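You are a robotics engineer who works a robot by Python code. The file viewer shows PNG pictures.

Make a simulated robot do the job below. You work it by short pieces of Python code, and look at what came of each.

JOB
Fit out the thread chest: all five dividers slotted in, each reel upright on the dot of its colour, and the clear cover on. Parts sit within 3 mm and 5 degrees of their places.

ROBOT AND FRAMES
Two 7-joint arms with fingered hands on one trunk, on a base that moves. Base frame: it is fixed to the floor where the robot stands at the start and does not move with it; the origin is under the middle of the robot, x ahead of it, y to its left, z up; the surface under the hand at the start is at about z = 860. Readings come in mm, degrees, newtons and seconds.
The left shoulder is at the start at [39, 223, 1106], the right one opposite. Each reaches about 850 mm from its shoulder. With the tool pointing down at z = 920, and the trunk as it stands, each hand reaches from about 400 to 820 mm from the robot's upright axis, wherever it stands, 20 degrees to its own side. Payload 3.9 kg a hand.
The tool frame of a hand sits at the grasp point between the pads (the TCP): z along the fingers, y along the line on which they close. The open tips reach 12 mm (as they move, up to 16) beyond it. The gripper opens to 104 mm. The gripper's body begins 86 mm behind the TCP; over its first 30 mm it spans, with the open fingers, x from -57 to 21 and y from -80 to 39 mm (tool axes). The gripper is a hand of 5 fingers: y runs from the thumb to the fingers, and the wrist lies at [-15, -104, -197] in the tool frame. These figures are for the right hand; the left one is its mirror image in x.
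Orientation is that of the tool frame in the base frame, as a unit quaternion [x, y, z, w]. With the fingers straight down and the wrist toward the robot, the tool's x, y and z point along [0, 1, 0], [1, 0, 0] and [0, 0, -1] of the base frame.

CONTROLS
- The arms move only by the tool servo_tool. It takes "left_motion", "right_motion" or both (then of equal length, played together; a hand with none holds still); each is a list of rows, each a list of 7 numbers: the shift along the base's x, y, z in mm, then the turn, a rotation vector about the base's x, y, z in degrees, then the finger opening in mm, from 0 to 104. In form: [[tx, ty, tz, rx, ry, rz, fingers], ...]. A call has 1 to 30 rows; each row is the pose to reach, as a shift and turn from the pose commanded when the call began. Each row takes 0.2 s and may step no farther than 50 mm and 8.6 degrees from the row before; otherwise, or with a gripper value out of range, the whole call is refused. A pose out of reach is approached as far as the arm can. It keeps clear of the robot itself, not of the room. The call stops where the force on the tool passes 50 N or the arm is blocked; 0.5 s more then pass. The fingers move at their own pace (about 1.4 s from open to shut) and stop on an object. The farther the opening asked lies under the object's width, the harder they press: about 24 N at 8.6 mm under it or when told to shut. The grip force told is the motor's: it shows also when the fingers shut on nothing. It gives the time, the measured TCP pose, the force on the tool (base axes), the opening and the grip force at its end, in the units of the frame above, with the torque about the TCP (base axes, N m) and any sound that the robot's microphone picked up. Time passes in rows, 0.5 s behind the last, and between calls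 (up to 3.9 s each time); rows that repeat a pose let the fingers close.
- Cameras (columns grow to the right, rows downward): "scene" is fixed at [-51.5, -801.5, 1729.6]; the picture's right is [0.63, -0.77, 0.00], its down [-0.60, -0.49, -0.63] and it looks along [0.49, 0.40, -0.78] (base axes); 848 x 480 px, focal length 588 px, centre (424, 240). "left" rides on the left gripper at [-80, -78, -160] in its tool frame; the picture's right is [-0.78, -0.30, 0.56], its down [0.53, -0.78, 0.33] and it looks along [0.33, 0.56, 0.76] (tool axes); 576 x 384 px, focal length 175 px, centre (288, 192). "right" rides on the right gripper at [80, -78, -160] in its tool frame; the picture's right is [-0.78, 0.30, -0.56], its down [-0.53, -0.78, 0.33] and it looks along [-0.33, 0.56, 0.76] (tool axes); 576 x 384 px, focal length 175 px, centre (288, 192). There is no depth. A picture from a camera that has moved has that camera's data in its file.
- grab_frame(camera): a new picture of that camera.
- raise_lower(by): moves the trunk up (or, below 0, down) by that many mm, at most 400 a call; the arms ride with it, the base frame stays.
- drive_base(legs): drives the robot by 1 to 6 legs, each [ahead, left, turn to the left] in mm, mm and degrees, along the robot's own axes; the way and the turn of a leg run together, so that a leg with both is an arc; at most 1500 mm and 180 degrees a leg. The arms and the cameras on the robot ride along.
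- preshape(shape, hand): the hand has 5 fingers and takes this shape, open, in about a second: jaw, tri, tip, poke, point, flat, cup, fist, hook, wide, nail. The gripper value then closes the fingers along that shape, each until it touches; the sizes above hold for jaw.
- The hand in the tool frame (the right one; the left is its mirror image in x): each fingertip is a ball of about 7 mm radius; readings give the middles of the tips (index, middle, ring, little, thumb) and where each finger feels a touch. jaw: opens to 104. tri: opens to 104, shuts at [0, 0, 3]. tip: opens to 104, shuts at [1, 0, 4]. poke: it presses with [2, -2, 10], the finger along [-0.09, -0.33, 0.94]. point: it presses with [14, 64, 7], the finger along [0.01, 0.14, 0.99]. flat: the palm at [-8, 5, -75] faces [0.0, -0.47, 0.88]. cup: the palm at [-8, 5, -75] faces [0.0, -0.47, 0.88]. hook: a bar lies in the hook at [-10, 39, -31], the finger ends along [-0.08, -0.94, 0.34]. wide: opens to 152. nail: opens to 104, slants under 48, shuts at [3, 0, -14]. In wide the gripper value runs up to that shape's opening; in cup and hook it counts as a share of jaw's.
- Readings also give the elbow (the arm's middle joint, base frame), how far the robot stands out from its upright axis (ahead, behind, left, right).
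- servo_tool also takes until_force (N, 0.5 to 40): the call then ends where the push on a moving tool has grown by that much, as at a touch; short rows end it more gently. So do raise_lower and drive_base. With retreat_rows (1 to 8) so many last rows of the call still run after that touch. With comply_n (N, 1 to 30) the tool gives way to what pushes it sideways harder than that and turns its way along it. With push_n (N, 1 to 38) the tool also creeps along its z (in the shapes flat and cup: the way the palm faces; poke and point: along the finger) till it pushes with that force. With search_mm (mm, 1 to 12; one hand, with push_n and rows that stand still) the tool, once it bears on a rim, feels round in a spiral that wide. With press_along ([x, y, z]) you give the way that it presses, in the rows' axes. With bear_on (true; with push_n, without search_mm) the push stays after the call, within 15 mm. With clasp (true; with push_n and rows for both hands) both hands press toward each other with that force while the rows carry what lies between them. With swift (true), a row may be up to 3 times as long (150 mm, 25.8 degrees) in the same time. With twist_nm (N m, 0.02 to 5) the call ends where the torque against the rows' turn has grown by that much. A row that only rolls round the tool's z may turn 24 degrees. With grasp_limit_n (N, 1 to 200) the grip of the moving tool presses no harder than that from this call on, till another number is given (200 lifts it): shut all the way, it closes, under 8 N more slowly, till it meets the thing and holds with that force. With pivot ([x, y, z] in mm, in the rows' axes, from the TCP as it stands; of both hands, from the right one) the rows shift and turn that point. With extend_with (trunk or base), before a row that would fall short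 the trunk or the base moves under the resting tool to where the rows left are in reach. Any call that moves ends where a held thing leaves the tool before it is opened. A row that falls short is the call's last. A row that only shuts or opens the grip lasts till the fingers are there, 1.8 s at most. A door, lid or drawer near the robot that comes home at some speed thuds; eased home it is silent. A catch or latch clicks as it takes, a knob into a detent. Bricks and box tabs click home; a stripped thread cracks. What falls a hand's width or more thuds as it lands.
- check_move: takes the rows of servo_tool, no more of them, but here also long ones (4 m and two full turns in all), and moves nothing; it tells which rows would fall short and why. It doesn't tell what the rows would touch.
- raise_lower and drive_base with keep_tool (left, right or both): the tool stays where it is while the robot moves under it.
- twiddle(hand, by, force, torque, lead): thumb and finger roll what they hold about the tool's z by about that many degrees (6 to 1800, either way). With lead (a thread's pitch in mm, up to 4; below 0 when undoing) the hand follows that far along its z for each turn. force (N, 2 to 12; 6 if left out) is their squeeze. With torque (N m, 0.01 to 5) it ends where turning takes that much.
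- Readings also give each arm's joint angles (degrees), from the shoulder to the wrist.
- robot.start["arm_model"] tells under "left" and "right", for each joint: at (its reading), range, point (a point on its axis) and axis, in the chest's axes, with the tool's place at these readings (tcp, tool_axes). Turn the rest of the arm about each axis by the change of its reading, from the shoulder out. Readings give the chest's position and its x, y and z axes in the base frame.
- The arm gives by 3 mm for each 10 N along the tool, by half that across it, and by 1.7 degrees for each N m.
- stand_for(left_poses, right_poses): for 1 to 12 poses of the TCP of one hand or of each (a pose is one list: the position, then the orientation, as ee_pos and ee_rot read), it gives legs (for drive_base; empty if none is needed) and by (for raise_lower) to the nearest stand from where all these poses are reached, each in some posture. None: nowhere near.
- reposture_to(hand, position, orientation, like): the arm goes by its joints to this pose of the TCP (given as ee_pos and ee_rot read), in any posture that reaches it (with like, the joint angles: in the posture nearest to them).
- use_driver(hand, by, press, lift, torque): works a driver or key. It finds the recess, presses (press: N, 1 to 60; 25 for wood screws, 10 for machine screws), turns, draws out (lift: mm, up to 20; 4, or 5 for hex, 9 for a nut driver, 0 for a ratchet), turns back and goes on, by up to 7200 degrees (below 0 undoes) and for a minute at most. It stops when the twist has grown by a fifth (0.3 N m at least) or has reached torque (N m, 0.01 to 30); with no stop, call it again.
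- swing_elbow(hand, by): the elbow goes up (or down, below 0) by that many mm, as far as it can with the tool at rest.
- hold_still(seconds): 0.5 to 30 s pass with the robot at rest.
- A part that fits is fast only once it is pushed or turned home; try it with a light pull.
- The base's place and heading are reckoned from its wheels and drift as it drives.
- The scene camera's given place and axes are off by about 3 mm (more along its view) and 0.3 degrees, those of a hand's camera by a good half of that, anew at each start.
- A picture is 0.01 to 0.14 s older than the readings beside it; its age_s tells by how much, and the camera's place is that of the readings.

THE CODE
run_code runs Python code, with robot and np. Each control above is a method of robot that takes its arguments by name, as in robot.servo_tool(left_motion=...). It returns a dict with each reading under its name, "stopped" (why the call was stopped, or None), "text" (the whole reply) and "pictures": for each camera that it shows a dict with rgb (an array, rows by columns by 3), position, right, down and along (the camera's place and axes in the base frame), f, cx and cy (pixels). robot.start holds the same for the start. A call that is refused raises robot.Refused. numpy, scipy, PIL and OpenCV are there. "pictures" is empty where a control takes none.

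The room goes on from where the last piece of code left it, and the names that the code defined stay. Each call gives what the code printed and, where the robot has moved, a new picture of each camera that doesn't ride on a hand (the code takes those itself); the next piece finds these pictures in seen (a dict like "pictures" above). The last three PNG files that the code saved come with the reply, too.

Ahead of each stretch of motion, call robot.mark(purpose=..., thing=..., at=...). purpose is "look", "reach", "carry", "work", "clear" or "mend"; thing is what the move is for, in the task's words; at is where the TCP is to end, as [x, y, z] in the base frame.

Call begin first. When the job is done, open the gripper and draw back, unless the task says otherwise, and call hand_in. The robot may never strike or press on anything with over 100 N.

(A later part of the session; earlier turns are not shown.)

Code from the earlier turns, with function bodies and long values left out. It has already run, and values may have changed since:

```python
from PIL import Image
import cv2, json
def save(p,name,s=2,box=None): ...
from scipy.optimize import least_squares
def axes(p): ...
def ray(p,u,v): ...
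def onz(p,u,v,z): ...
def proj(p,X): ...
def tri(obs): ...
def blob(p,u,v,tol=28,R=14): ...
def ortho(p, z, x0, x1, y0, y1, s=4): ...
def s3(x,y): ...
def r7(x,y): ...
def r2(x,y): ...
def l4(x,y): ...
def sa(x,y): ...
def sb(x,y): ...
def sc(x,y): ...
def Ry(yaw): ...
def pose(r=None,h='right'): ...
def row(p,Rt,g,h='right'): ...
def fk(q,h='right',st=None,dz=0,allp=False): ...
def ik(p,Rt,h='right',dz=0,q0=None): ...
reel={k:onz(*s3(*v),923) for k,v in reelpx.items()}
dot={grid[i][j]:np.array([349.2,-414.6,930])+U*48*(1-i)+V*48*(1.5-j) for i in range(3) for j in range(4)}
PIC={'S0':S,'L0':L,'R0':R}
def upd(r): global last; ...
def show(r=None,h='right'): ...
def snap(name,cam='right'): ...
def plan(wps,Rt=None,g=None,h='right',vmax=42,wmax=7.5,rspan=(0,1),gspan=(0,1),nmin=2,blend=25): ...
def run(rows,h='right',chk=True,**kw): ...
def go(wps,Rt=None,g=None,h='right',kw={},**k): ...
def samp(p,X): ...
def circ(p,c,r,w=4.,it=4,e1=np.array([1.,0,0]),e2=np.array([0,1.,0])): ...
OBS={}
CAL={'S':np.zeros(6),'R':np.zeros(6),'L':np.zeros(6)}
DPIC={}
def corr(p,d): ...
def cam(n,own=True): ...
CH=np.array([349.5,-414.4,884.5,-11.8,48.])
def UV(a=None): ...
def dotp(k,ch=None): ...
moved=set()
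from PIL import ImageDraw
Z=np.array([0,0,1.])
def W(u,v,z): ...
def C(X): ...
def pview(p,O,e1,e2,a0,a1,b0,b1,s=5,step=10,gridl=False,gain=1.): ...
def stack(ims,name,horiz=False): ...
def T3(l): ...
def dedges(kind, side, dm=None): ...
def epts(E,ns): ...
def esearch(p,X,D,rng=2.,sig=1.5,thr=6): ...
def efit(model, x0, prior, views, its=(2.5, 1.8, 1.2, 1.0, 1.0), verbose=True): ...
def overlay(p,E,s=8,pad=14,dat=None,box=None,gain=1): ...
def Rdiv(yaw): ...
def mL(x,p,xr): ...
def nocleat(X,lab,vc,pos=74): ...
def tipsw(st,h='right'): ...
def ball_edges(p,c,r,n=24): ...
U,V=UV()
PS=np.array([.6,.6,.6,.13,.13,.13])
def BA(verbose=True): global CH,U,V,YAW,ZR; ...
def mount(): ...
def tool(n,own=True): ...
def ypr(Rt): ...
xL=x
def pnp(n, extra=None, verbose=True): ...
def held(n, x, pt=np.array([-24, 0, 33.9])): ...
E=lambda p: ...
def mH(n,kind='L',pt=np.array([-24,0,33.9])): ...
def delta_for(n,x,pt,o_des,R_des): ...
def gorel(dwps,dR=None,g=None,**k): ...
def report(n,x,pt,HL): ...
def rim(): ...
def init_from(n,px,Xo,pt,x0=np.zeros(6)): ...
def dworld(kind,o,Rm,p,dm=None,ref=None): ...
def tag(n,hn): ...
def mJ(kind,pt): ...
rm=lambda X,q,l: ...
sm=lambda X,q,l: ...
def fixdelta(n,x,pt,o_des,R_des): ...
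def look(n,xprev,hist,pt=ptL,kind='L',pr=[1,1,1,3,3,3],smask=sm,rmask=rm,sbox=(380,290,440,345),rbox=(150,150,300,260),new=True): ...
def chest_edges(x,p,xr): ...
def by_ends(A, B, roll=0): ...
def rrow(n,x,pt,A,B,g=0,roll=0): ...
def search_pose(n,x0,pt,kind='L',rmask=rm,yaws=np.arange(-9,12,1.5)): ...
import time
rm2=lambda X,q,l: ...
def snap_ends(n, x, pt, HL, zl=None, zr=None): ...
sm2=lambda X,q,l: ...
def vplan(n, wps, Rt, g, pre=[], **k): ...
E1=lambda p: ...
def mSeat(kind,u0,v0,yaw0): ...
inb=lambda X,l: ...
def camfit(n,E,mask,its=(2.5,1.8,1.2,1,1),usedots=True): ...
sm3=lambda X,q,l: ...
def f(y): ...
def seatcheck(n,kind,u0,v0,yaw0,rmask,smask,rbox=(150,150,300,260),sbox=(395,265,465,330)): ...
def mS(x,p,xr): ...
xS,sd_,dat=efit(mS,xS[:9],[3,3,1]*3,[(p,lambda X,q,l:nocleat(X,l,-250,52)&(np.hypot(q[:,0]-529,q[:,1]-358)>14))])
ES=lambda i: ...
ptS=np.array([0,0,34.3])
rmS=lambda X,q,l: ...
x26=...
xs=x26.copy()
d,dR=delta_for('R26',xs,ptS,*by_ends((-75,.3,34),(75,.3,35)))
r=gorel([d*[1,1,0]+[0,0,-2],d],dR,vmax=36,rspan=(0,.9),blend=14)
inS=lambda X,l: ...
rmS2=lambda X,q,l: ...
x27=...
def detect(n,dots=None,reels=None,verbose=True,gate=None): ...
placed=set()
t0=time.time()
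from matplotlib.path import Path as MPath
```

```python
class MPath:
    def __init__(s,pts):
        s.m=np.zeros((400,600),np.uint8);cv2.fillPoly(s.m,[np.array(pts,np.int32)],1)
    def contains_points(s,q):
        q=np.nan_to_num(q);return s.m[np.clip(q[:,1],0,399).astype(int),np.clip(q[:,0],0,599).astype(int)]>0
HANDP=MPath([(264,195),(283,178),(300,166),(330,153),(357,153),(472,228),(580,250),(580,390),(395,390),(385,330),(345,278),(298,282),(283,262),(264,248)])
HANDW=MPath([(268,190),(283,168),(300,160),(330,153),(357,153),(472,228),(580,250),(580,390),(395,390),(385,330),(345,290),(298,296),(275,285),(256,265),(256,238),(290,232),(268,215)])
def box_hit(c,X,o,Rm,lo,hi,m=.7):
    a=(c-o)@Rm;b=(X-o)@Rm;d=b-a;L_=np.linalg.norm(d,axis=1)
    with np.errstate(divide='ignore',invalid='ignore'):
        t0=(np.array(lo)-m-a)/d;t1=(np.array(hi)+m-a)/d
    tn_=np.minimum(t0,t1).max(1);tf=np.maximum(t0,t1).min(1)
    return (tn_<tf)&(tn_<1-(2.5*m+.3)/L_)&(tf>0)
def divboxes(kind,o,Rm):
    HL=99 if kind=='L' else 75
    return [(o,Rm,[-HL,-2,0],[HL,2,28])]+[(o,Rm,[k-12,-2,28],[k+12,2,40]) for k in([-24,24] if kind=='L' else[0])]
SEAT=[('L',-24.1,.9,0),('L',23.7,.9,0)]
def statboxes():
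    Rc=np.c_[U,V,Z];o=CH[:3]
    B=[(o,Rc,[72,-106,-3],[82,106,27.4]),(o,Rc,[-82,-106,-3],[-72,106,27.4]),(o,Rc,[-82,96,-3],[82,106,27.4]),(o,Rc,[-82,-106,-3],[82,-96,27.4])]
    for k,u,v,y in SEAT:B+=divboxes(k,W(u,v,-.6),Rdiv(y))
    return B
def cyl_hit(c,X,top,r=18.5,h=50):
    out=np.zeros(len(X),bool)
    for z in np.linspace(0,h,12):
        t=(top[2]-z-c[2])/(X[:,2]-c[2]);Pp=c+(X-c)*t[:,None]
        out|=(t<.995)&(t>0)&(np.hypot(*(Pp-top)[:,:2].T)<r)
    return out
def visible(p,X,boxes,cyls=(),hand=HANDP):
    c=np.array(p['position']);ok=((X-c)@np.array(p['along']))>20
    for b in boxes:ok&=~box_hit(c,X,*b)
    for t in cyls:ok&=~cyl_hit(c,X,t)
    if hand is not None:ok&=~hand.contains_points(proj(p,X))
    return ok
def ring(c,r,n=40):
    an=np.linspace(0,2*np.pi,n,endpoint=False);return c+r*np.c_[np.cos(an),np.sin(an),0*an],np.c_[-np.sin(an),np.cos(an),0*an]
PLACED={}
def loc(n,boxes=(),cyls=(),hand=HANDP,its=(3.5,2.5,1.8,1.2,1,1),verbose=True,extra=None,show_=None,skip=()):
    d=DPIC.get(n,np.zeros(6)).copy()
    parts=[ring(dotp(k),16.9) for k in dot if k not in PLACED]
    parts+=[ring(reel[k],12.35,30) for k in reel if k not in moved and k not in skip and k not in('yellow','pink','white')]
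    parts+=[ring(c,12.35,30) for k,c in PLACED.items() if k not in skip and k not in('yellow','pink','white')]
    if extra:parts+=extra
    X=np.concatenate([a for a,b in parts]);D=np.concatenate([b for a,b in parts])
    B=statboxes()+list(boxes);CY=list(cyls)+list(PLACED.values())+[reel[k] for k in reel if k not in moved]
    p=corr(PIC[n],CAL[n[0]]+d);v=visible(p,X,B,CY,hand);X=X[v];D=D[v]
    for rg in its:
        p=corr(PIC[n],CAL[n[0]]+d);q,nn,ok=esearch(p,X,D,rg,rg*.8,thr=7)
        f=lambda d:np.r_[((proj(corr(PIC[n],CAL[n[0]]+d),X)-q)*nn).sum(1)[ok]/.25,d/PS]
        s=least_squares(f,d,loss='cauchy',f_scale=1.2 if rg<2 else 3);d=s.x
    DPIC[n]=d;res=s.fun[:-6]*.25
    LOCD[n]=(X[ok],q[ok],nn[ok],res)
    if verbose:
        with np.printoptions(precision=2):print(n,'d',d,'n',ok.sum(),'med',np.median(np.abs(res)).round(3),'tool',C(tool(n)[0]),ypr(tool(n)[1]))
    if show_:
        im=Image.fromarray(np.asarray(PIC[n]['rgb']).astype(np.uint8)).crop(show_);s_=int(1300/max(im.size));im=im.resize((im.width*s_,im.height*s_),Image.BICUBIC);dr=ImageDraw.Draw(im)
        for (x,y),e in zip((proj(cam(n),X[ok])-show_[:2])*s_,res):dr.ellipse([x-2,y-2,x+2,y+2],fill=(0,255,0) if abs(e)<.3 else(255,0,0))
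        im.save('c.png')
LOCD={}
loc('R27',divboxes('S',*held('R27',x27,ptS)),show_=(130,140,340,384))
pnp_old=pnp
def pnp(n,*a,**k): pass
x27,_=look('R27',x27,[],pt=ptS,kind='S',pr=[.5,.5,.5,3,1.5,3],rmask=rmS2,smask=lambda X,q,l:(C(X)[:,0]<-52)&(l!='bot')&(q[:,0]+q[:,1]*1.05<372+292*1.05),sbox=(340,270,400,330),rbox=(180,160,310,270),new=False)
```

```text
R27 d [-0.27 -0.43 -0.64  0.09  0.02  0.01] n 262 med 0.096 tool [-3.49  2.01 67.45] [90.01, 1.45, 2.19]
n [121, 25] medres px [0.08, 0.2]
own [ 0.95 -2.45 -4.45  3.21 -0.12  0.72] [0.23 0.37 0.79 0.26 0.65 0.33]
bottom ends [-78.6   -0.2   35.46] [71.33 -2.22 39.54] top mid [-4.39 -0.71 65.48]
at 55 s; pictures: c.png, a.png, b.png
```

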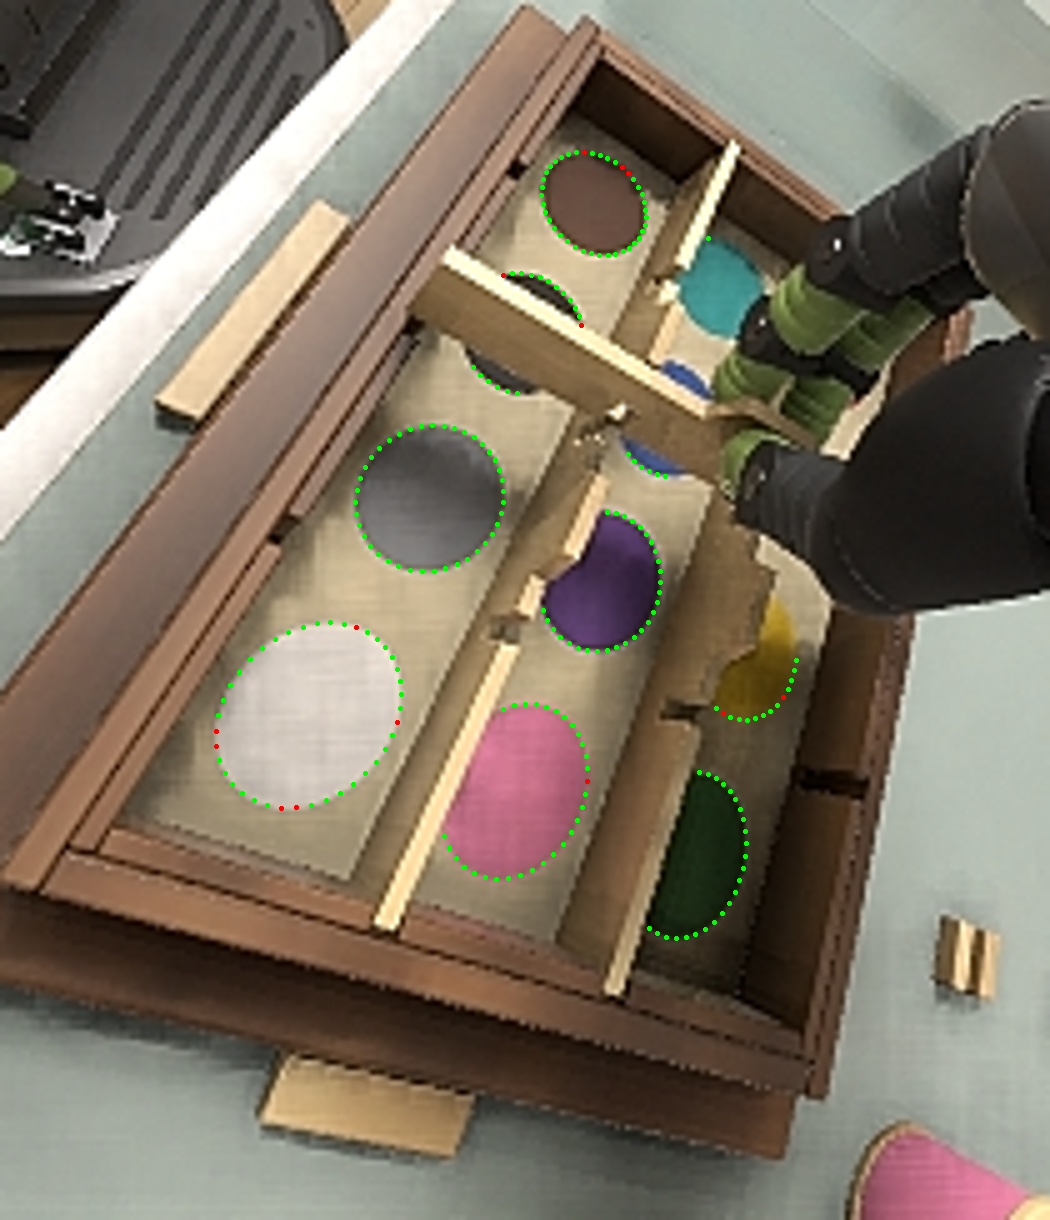

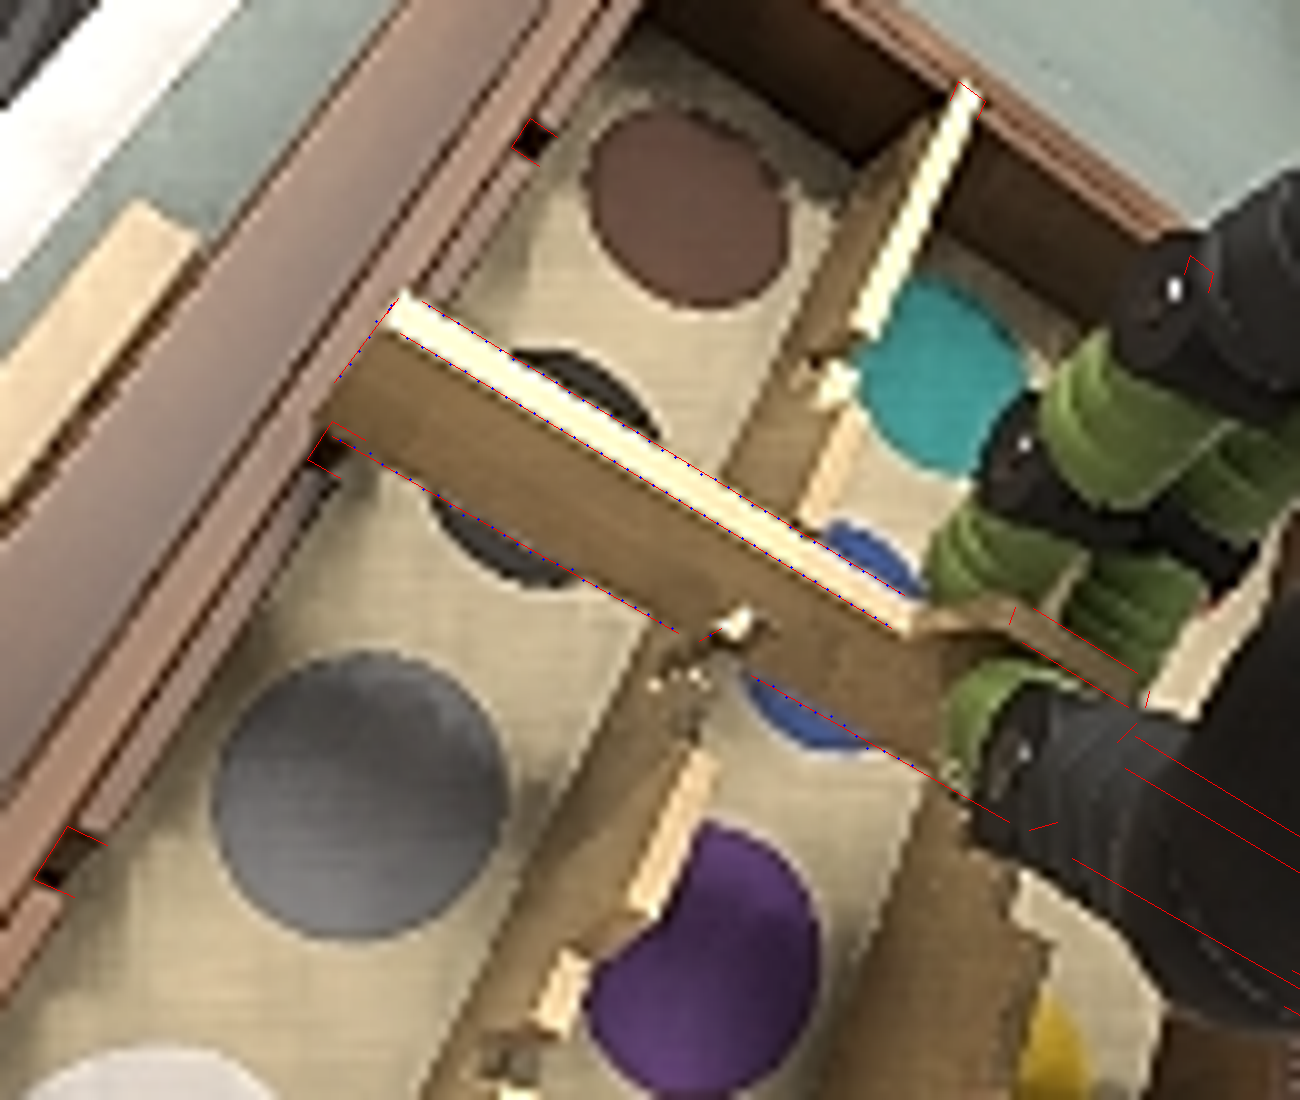

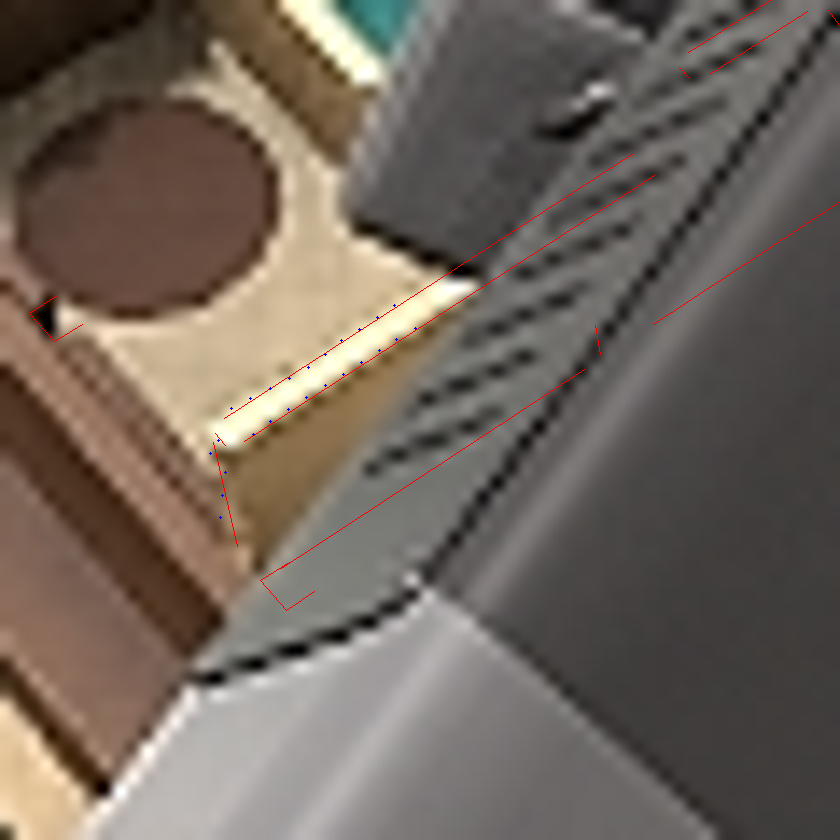

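```python
views=[(cam('S0'),lambda X,q,l:nocleat(X,l,0)&(q[:,0]<502)|(nocleat(X,l,0)&(C(X)[:,0]>190))),
       (cam('R1'),lambda X,q,l:nocleat(X,l,0)&((q[:,0]<276)|(C(X)[:,0]<190))),
       (cam('R2'),lambda X,q,l:nocleat(X,l,0)&((q[:,0]<276))),
       (cam('L0'),lambda X,q,l:nocleat(X,l,0))]
xL,sd_,dat=efit(mL,xL,[3,3,1,3,3,1,3,2,2,1,2,2],views,its=(1.5,1,1))
xS,sd_,dat=efit(mS,xS[:9],[3,3,1]*3,[(cam('S0'),lambda X,q,l:nocleat(X,l,-250,52)&(np.hypot(q[:,0]-529,q[:,1]-358)>14))],its=(1.5,1,1))
with np.printoptions(precision=2):print(xL,xS)
camfit('R25',lambda p:ES(0)(p)+ES(1)(p)+ES(2)(p),lambda X,q,l:(q[:,0]<272)&nocleat(X,l,-250,52))
loc('R26',divboxes('S',*held('R26',x26,ptS)),extra=[(epts([e],[12]),np.tile(V,(12,1))) for e in ES(0)(cam('R26'))+ES(2)(cam('R26')) if e[2] in('tf','tb')])
x26,_=look('R26',x26,[],pt=ptS,kind='S',pr=[1,1,1,3,3,3],rmask=rmS,smask=lambda X,q,l:(C(X)[:,1]<-258)&(l!='tf'),sbox=(540,290,630,380),rbox=(180,160,310,270),new=False)
for z in(-2.5,-1.5,-.5,.5):
  for pi in(0,1):
    x,sd_,dat=efit(mJ('S',ptS),[.3,-2+z*.45,z,3,pi,.5],[1,1,.02,3,.02,3],[(tag('R27','R27'),lambda X,q,l:(q[:,0]<290)&inS(X,l)&~((l=='bot')&(q[:,0]>270))&~((l=='tf')&(q[:,0]>280)))],its=(1.5,1,1),verbose=False)
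    with np.printoptions(precision=2):print(x,end=' ')
    report('R27',x,ptS,75)
```

```text
n [272, 254, 247, 155] medres px [0.07, 0.07, 0.09, 0.07]
n [429] medres px [0.0]
[155.05   0.2   -0.02 215.02   0.22  -0.04 -12.88  98.91  28.18   4.02  11.92   9.22] [ 120.12 -250.02    0.02  170.16 -250.11   -0.    220.17 -249.49    0.  ]
d [ 0.04 -0.64 -1.21 -0.1  -0.01 -0.02] n 285 tool [ 170.13 -249.15   22.39] [0.3, -0.16, -0.02]
R26 d [-0.9   0.46  0.34  0.02  0.03  0.01] n 221 med 0.097 tool [ 162.74 -242.39   90.17] [0.3, -0.09, 0.01]
n [120, 53] medres px [0.1, 0.1]
own [ 0.13 -1.09 -0.76  2.14  2.22 -0.54] [0.26 0.35 0.63 0.26 0.76 0.39]
bottom ends [ 159.28 -166.01   59.62] [ 161.34 -315.88   53.76] top mid [ 161.41 -242.03   84.65]
[ 0.81 -3.55 -2.5   0.25 -0.    0.77] bottom ends [-78.47   0.6   33.67] [71.47 -1.53 37.38] top mid [-4.21 -1.42 63.5 ]
[ 0.42 -1.62 -2.5   3.36  1.    0.21] bottom ends [-78.71  -0.07  35.  ] [71.29 -0.73 36.17] top mid [-3.93  0.17 63.58]
[ 0.72 -3.07 -1.5   0.36 -0.    0.74] bottom ends [-78.35   1.02  32.69] [71.58 -1.05 36.4 ] top mid [-4.09 -0.91 62.52]
[ 0.54 -1.14 -1.5   3.44  1.    0.2 ] bottom ends [-78.81   0.38  34.02] [71.19 -0.24 35.19] top mid [-4.03  0.68 62.6 ]
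[ 0.7  -2.6  -0.5   0.47  0.    0.72] bottom ends [-78.31   1.44  31.7 ] [71.63 -0.58 35.42] top mid [-4.05 -0.42 61.54]
[ 0.53 -0.63 -0.5   3.73  1.    0.18] bottom ends [-78.78   0.74  33.04] [71.22  0.15 34.21] top mid [-3.99  1.19 61.62]
[ 0.76  0.47  0.5   2.78 -0.   -1.25] bottom ends [-78.32   0.58  30.75] [71.6   3.73 34.58] top mid [-4.08  2.44 60.65]
[ 0.49 -0.13  0.5   3.91  1.    0.14] bottom ends [-78.71   1.12  32.07] [71.29  0.63 33.24] top mid [-3.92  1.71 60.64]
at 55 s; pictures: a.png, b.png
```

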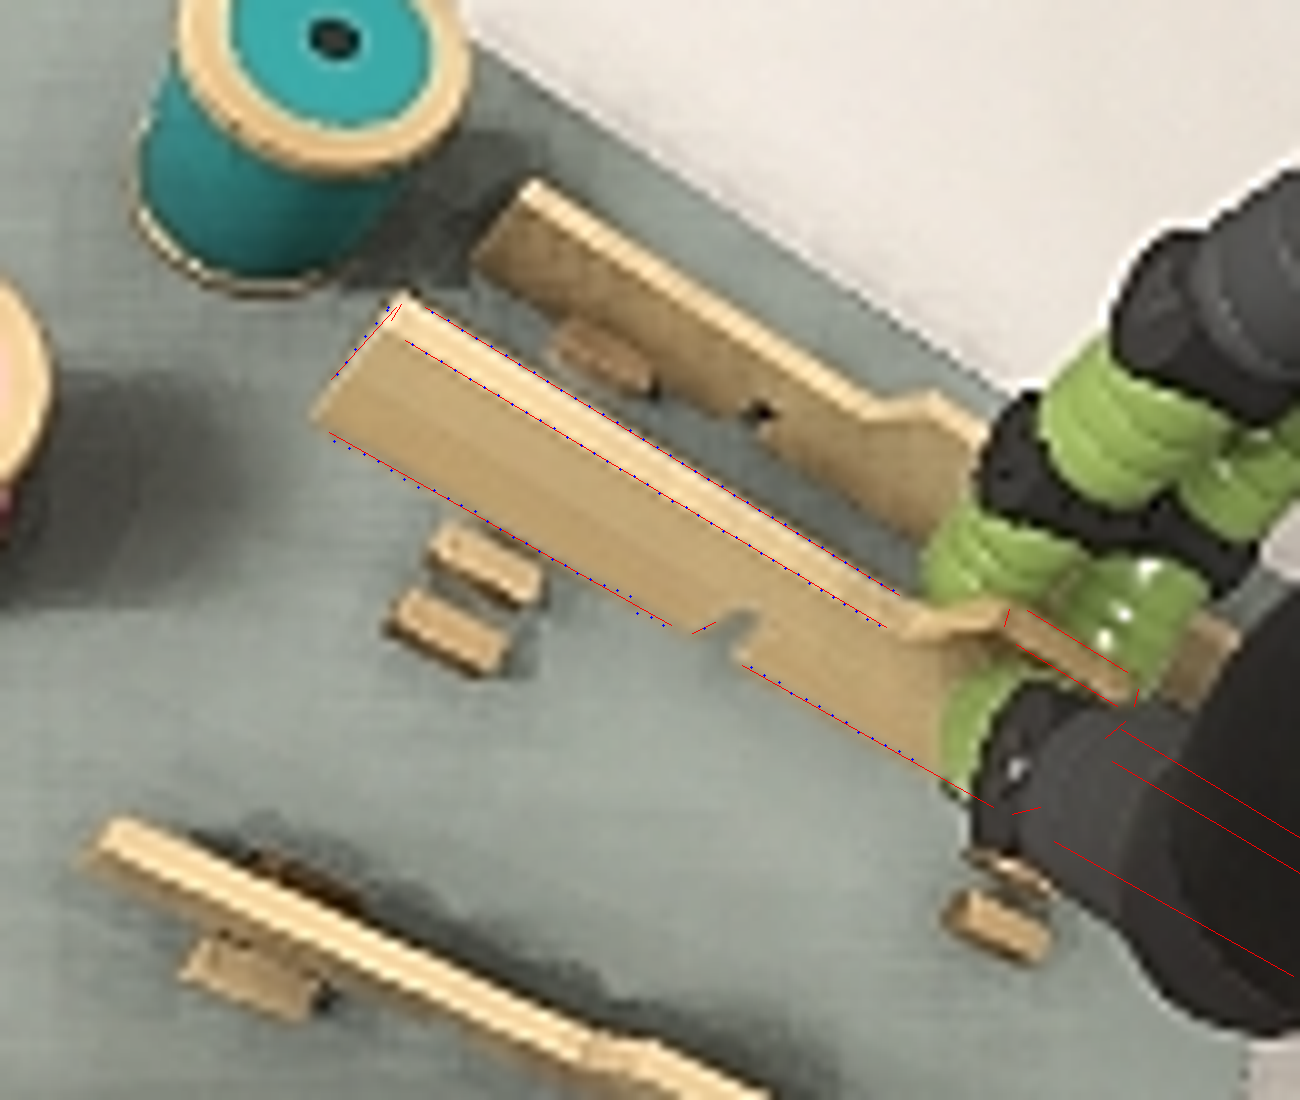

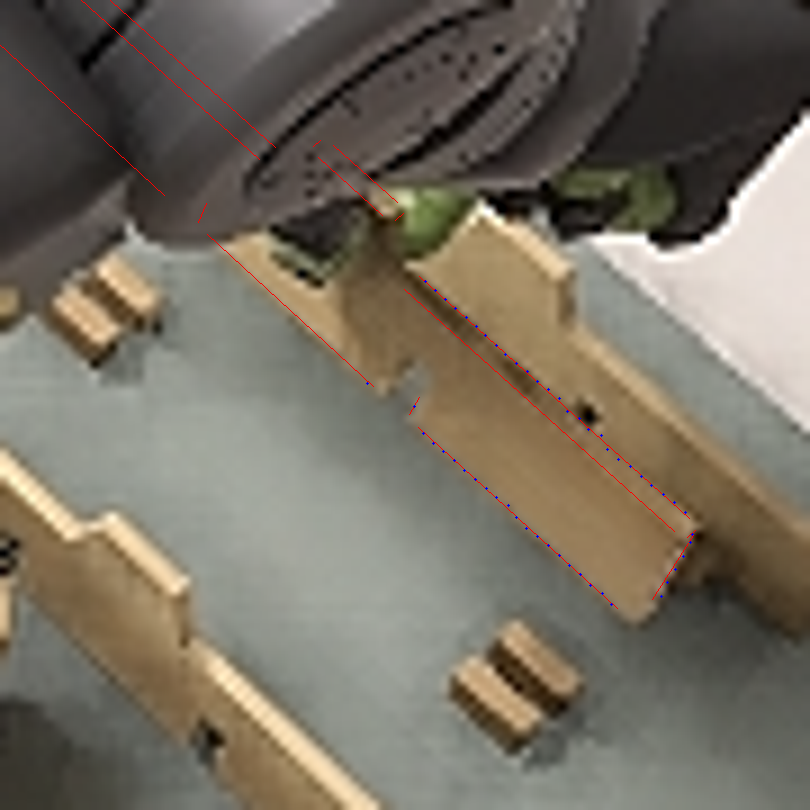

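```python
rmS3=lambda X,q,l:(q[:,0]<290)&inS(X,l)&~((l=='bot')&(q[:,0]>270))&~((l=='tf')&(q[:,0]>280))
def fitS(n,xp,pr=[.6,1,.35,2,.5,2],its=(1.6,1.2,1,1),rbox=(180,160,310,270),mask=None):
    loc(n,divboxes('S',*held(n,xp,ptS)))
    p=tag(n,n);m=mJ('S',ptS)
    x,sd_,dat=efit(m,xp,pr,[(p,mask or rmS3)],its=its)
    with np.printoptions(precision=2):print(x,sd_)
    report(n,x,ptS,75)
    overlay(p,m(x,p,x)+rim(),int(1300/(rbox[2]-rbox[0])),dat=dat[0],box=rbox).save('a.png');return x
x27=fitS('R27',np.array([.55,-.6,-.4,3.7,.7,.33]))
robot.mark(purpose='work',thing='first short divider',at=W(0,2,34).round().tolist())
rows=[rrow('R27',x27,ptS,(-76.5,.5,31.5),(73.5,.2,33.5)),rrow('R27',x27,ptS,(-75.2,.4,30),(74.8,.3,32.5))]
r=run(rows);print(r['right_fingertips'])
snap('R28');snap('S28','scene');x28=fitS('R28',x27)
```

```text
R27 d [-0.28 -0.42 -0.64  0.09  0.02  0.01] n 262 med 0.098 tool [-3.5   2.02 67.46] [90.01, 1.45, 2.19]
n [123] medres px [0.09]
[ 0.67 -0.54 -0.45  3.79  0.32  0.44] [0.22 0.19 0.34 0.24 0.61 0.32]
bottom ends [-78.5    1.13  32.11] [71.47 -0.13 35.06] top mid [-4.06  1.28 61.57]
t=55.6 stop=None p=[ 353.1 -413.2  950.9] yaw=77.98 tilt=(1.96,3.25) F=[-0.4, -0.7, -0.7] T=[0.0, 0.01, 0.01] w=1.5 gf=7.7 q=[43.6, 96.4, -35.7, 102.0, 133.7, -77.1, -74.5]
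   | right_touch: [[9.0, 0.6, 3.8], [-7.8, 0.9, 2.9], -, -, [-0.6, -3.5, 3.4]]
   | right joints allow a turn about the tool's z of: [80.0, -50.0]
[[8.8, 6.0, 3.8], [-8.0, 6.3, 3.2], [-25.8, -4.8, -65.1], [-37.4, -5.2, -70.1], [0.8, -7.9, 2.1]]
R28 d [-0.59  0.55  1.07 -0.    0.14 -0.09] n 259 med 0.1 tool [ 0.2   1.96 65.31] [90.06, 1.34, 3.72]
n [125] medres px [0.01]
[ 1.04 -0.53 -0.51  3.6   1.12 -0.01] [0.29 0.19 0.35 0.23 0.85 0.42]
bottom ends [-75.72   1.44  31.17] [74.28  1.5  31.75] top mid [-0.83  1.41 59.46]
at 56 s; pictures: scene, a.png
```

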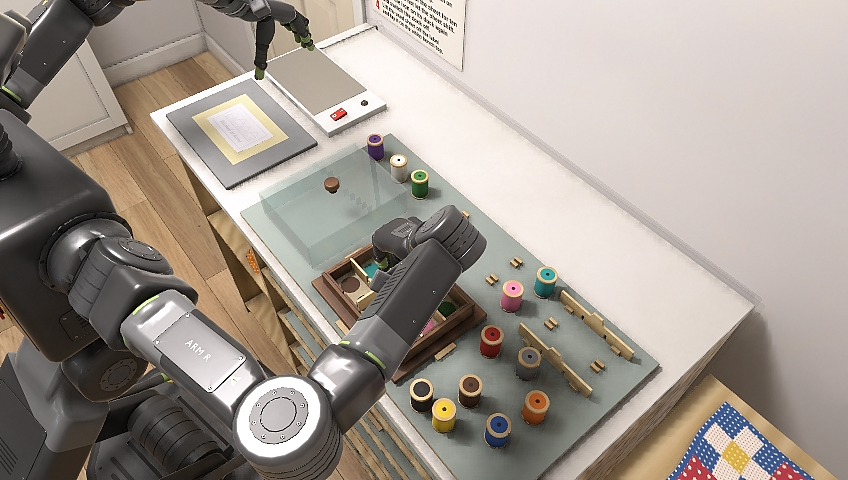

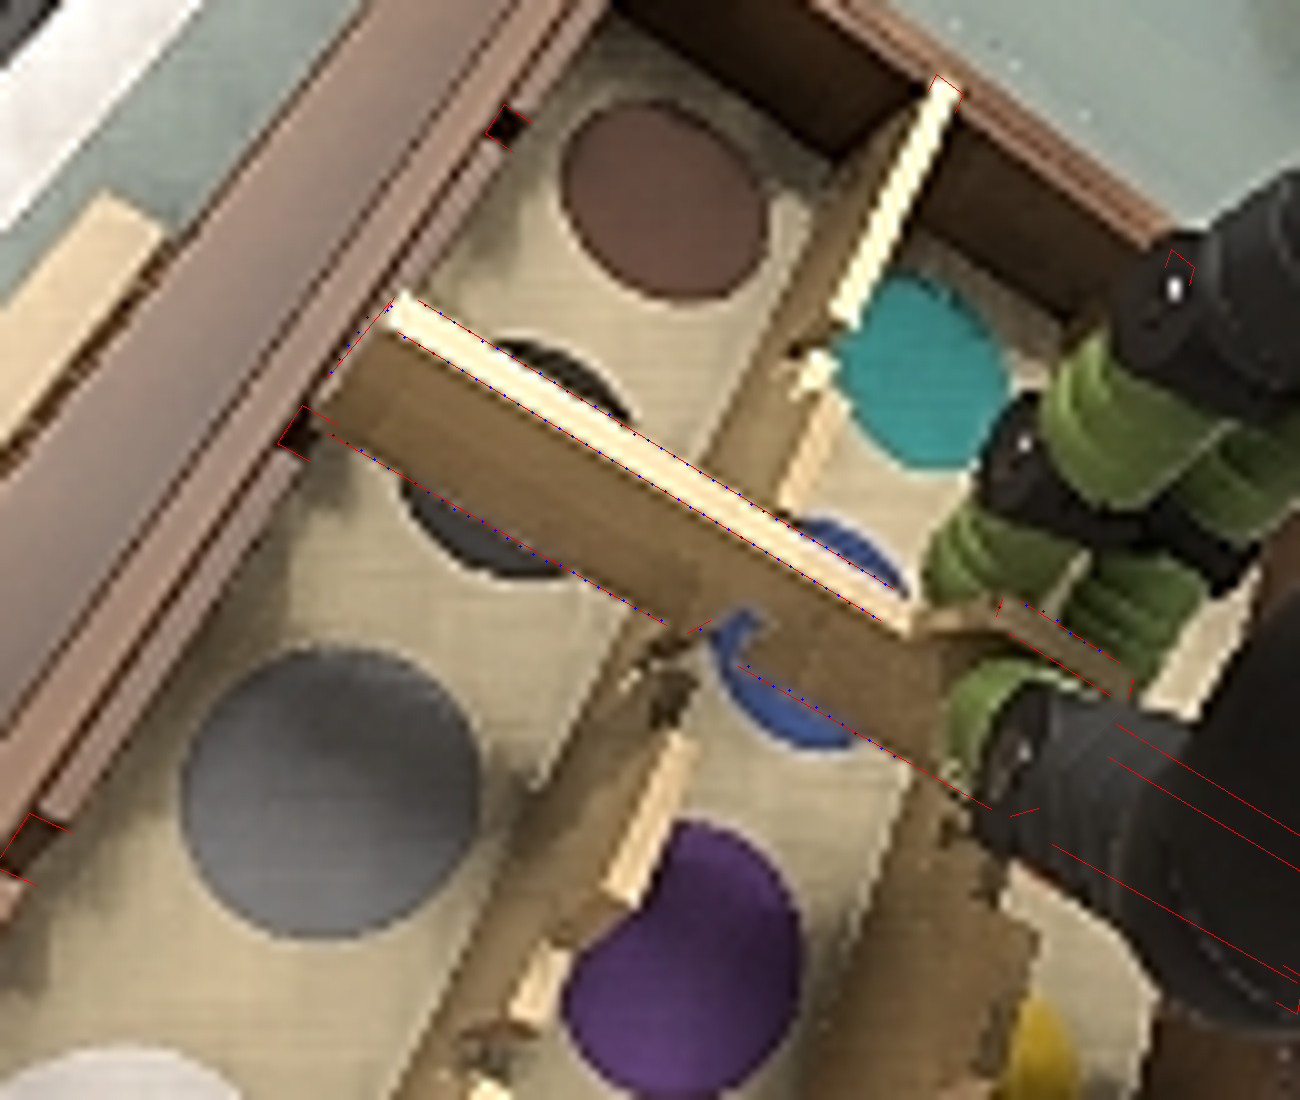

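```python
xs=np.array([.7,-.5,-.45,3.7,.7,.22]);report('R28',xs,ptS,75)
rows=[rrow('R28',xs,ptS,(-75.1,.6,29),(74.9,.4,32)),rrow('R28',xs,ptS,(-75,.2,27),(74.9,.2,31.8)),rrow('R28',xs,ptS,(-75,0,25.5),(74.9,.1,31.3)),rrow('R28',xs,ptS,(-75,-.1,24.3),(74.9,.1,30.5))]
print(np.array(rows))
r=run(rows);print(r['right_fingertips'])
snap('R29');snap('S29','scene');x29=fitS('R29',xs)
```

```text
bottom ends [-75.13   1.74  30.59] [74.86  1.15 32.24] top mid [-0.44  1.43 59.42]
[[-0.5 -0.9 -0.9 -0.1 -0.5  0.1  0. ]
 [-0.9 -1.1 -2.  -0.3 -1.2  0.2  0. ]
 [-1.1 -1.2 -3.  -0.4 -1.5  0.3  0. ]
 [-1.2 -1.2 -4.  -0.4 -1.7  0.3  0. ]]
t=56.6 stop=None p=[ 351.1 -413.9  947.7] yaw=78.84 tilt=(3.66,3.32) F=[-0.6, -0.7, -0.2] T=[0.0, -0.01, 0.01] w=1.5 gf=8.3 q=[43.6, 98.2, -37.5, 102.7, 135.2, -74.7, -77.8]
   | right_touch: [[9.1, 1.2, 4.8], [-8.3, 1.2, 2.6], -, -, [0.3, -3.0, 3.0]]
   | right joints allow a turn about the tool's z of: [80.0, -50.0]
[[8.8, 6.0, 3.8], [-8.0, 6.3, 3.2], [-25.8, -4.8, -65.1], [-37.4, -5.2, -70.1], [0.8, -7.9, 2.1]]
R29 d [ 1.48  0.26 -0.41 -0.03 -0.07  0.1 ] n 244 med 0.099 tool [-0.13  0.18 62.44] [90.68, 2.86, 3.84]
n [123] medres px [0.07]
[ 0.69 -0.54 -0.46  3.75  0.42  0.4 ] [0.21 0.18 0.33 0.24 0.53 0.28]
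bottom ends [-74.28  -0.46  25.32] [75.58 -0.2  31.79] top mid [-0.56 -0.38 56.53]
at 57 s; pictures: scene, a.png
```

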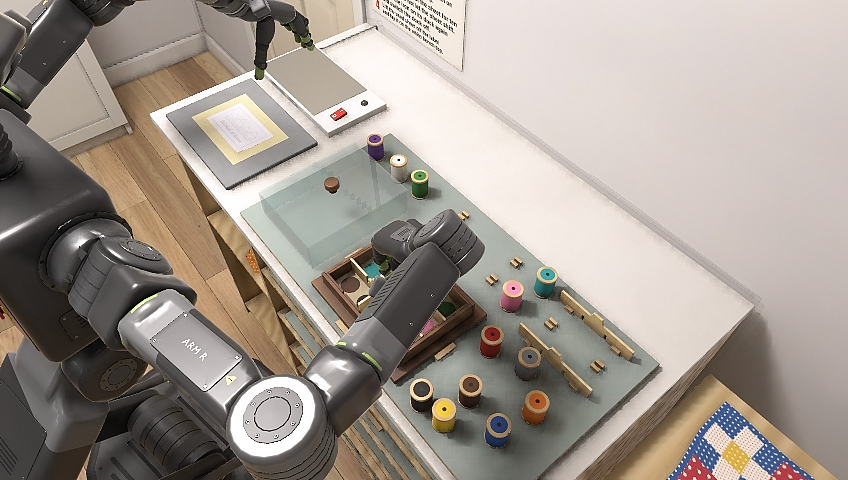

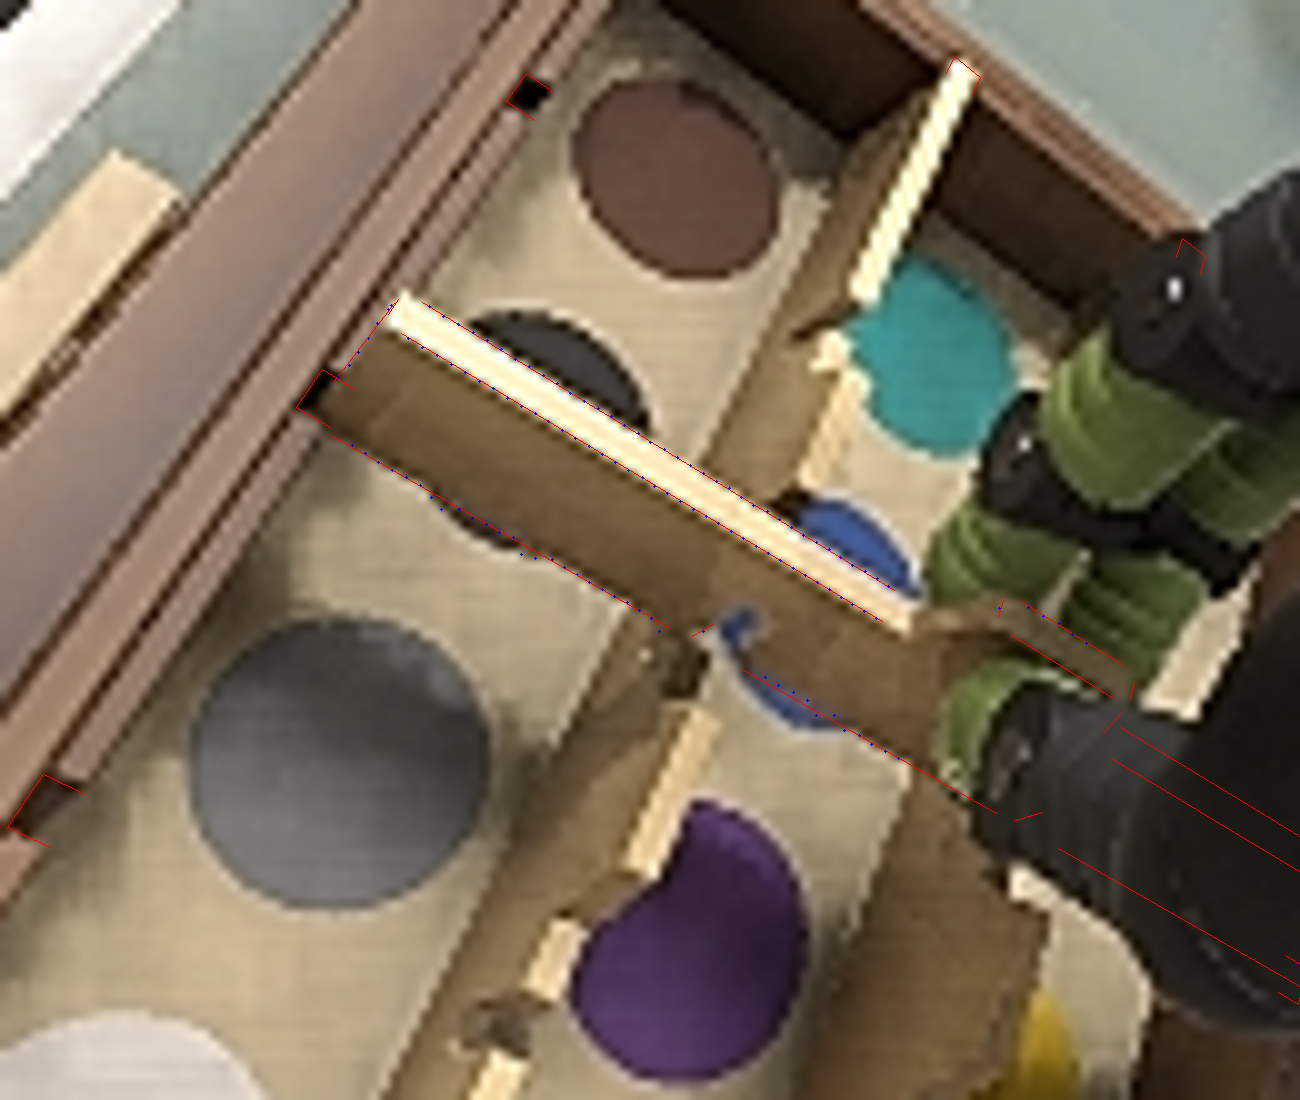

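```python
rows=[rrow('R29',x29,ptS,(-75.1,0,24.8),(74.8,.1,30)),rrow('R29',x29,ptS,(-75.2,.1,24),(74.8,.1,27.5)),rrow('R29',x29,ptS,(-75.2,.1,23),(74.8,.1,25)),rrow('R29',x29,ptS,(-75.2,.2,21.5),(74.8,.2,22))]
r=run(rows,until_force=2.5);print(r['right_fingertips'])
snap('R30');snap('S30','scene');x30=fitS('R30',x29,pr=[.6,1,.35,2,1.5,2],its=(2.2,1.6,1.2,1,1))
```

```text
t=57.8 stop=None p=[ 352.4 -413.4  940. ] yaw=78.66 tilt=(1.59,3.29) F=[0.2, -0.6, -0.9] T=[0.01, -0.01, -0.02] w=1.3 gf=8.2 q=[42.9, 96.1, -36.7, 101.7, 133.6, -76.6, -75.8]
   | right_touch: [[8.9, 1.6, 2.7], [-8.2, 1.0, 3.5], -, -, [-0.6, -3.4, 2.9]]
   | right joints allow a turn about the tool's z of: [80.0, -50.0]
[[8.8, 6.0, 3.8], [-8.0, 6.3, 3.2], [-25.8, -4.8, -65.1], [-37.4, -5.2, -70.1], [-0.8, -9.3, 2.0]]
R30 d [ 0.81  1.18  1.03 -0.04  0.04 -0.06] n 259 med 0.1 tool [-0.12  1.29 55.41] [90.58, 0.83, 3.58]
n [122] medres px [0.01]
[ 0.91 -0.69 -0.53  4.39  0.87 -0.37] [0.2  0.18 0.34 0.22 0.82 0.4 ]
bottom ends [-76.    -1.14  21.58] [73.98  1.28 21.6 ] top mid [-1.02  0.47 49.59]
at 58 s; pictures: scene, a.png
```

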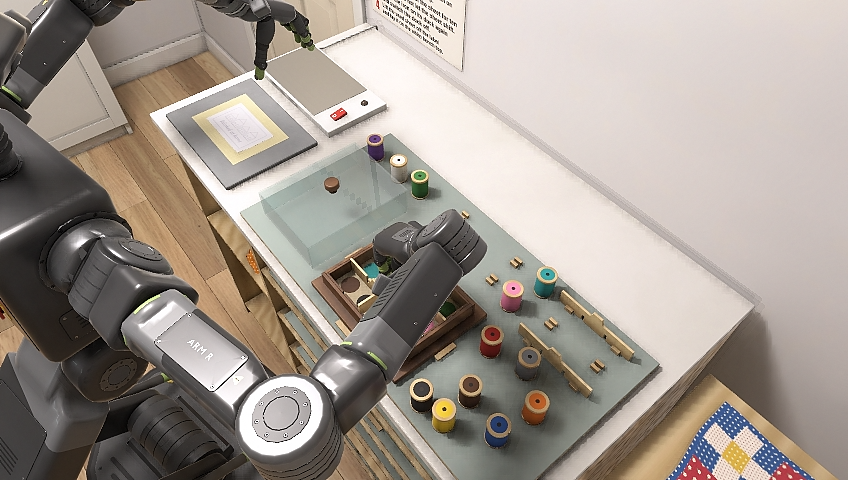

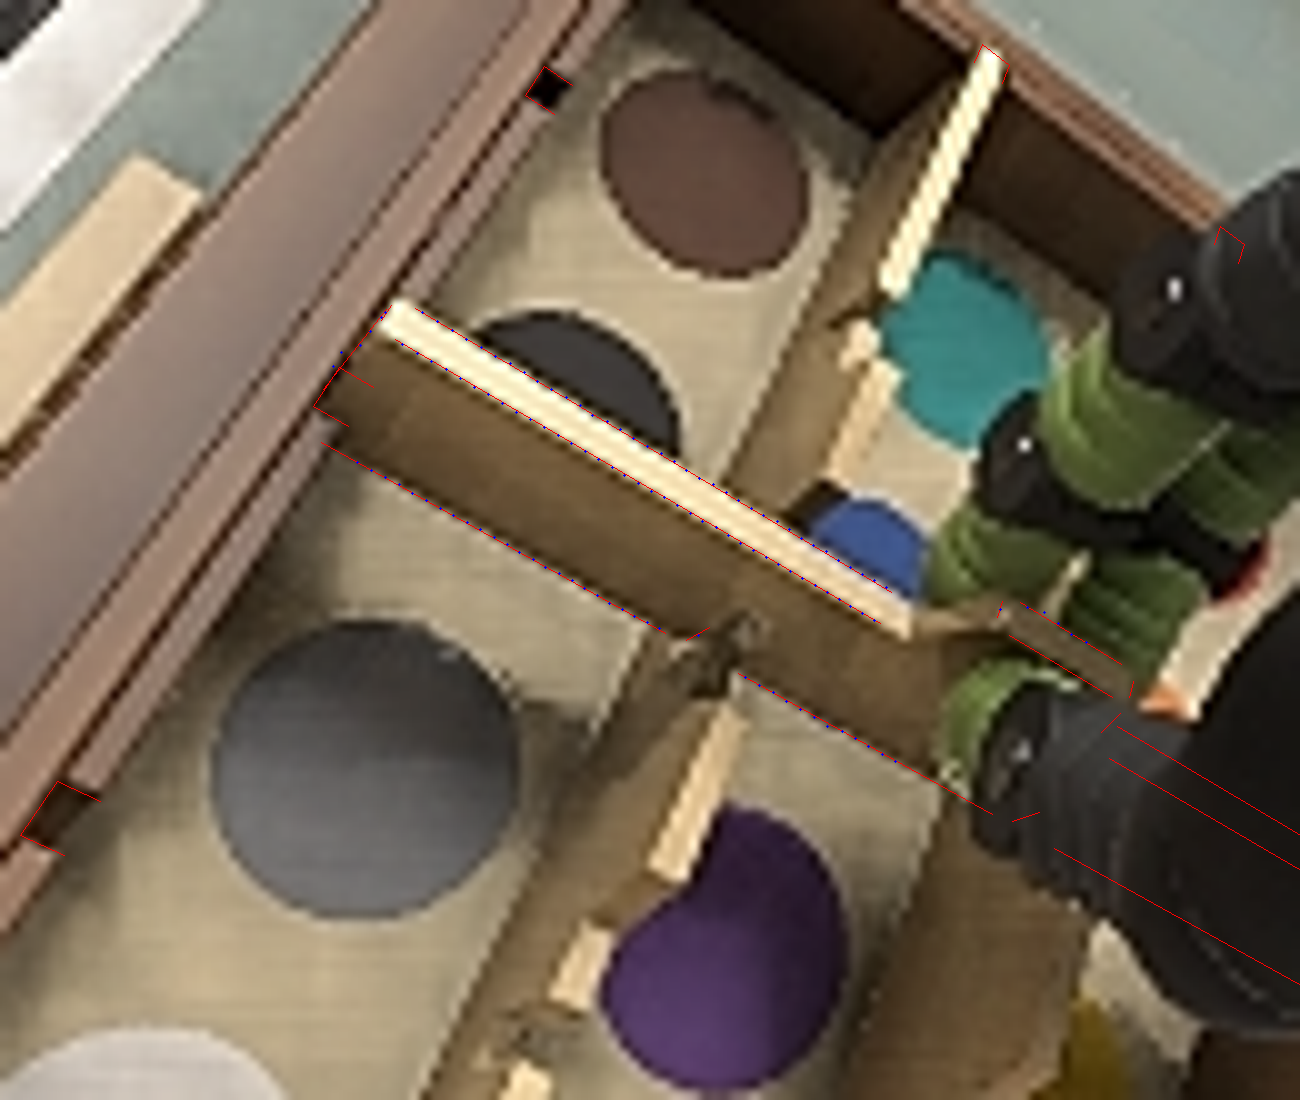

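```python
d=.45*U+1.0*V
rows=[[*(d*.7-2*Z),0,0,0,0]]+[[*(d-z*Z),0,0,0,0] for z in(4,6,7.5,9,11,14,17,20,22,24)]
r=run(rows,until_force=3);print(r['right_fingertips'])
snap('R31');snap('S31','scene');x31=fitS('R31',x30,pr=[.6,1,.35,2,1.5,2],its=(2.2,1.6,1.2,1,1),mask=lambda X,q,l:rmS3(X,q,l)&~((l=='bot')&(C(X)[:,0]>-34))&(l!='slot'))
```

```text
t=60.7 stop=stopped in row 11 (right hand): the force on the tool changed by as much as was asked; the commanded pose now lies on the row's line, as far along as the tool got p=[ 353.1 -413.8  919.6] yaw=78.66 tilt=(1.59,3.29) F=[0.4, 0.8, 1.7] T=[-0.02, 0.02, -0.04] w=1.3 gf=8.2 q=[41.5, 95.8, -39.0, 101.8, 133.2, -73.6, -78.1]
   | right_touch: [[8.7, 1.7, 3.1], [-8.0, -0.4, 2.4], -, -, [0.6, -3.1, 2.4]]
   | right joints allow a turn about the tool's z of: [80.0, -120.0]
   | stopped in row 11 (right hand): the force on the tool changed by as much as was asked; the commanded pose now lies on the row's line, as far along as the tool got
[[8.8, 6.0, 3.8], [-8.0, 6.3, 3.2], [-25.8, -4.8, -65.1], [-37.4, -5.2, -70.1], [-0.8, -9.3, 2.0]]
R31 d [-0.32 -0.11 -0.78  0.01 -0.03 -0.02] n 249 med 0.099 tool [ 0.73  1.91 33.61] [90.6, 0.79, 3.6]
n [104] medres px [0.1]
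[ 1.04 -1.08 -0.54  5.13  2.21 -0.21] [0.23 0.19 0.34 0.41 1.64 0.84]
bottom ends [-76.08  -1.19   1.59] [73.86  0.91 -2.02] top mid [-0.45  0.62 27.77]
at 61 s; pictures: scene, a.png
```

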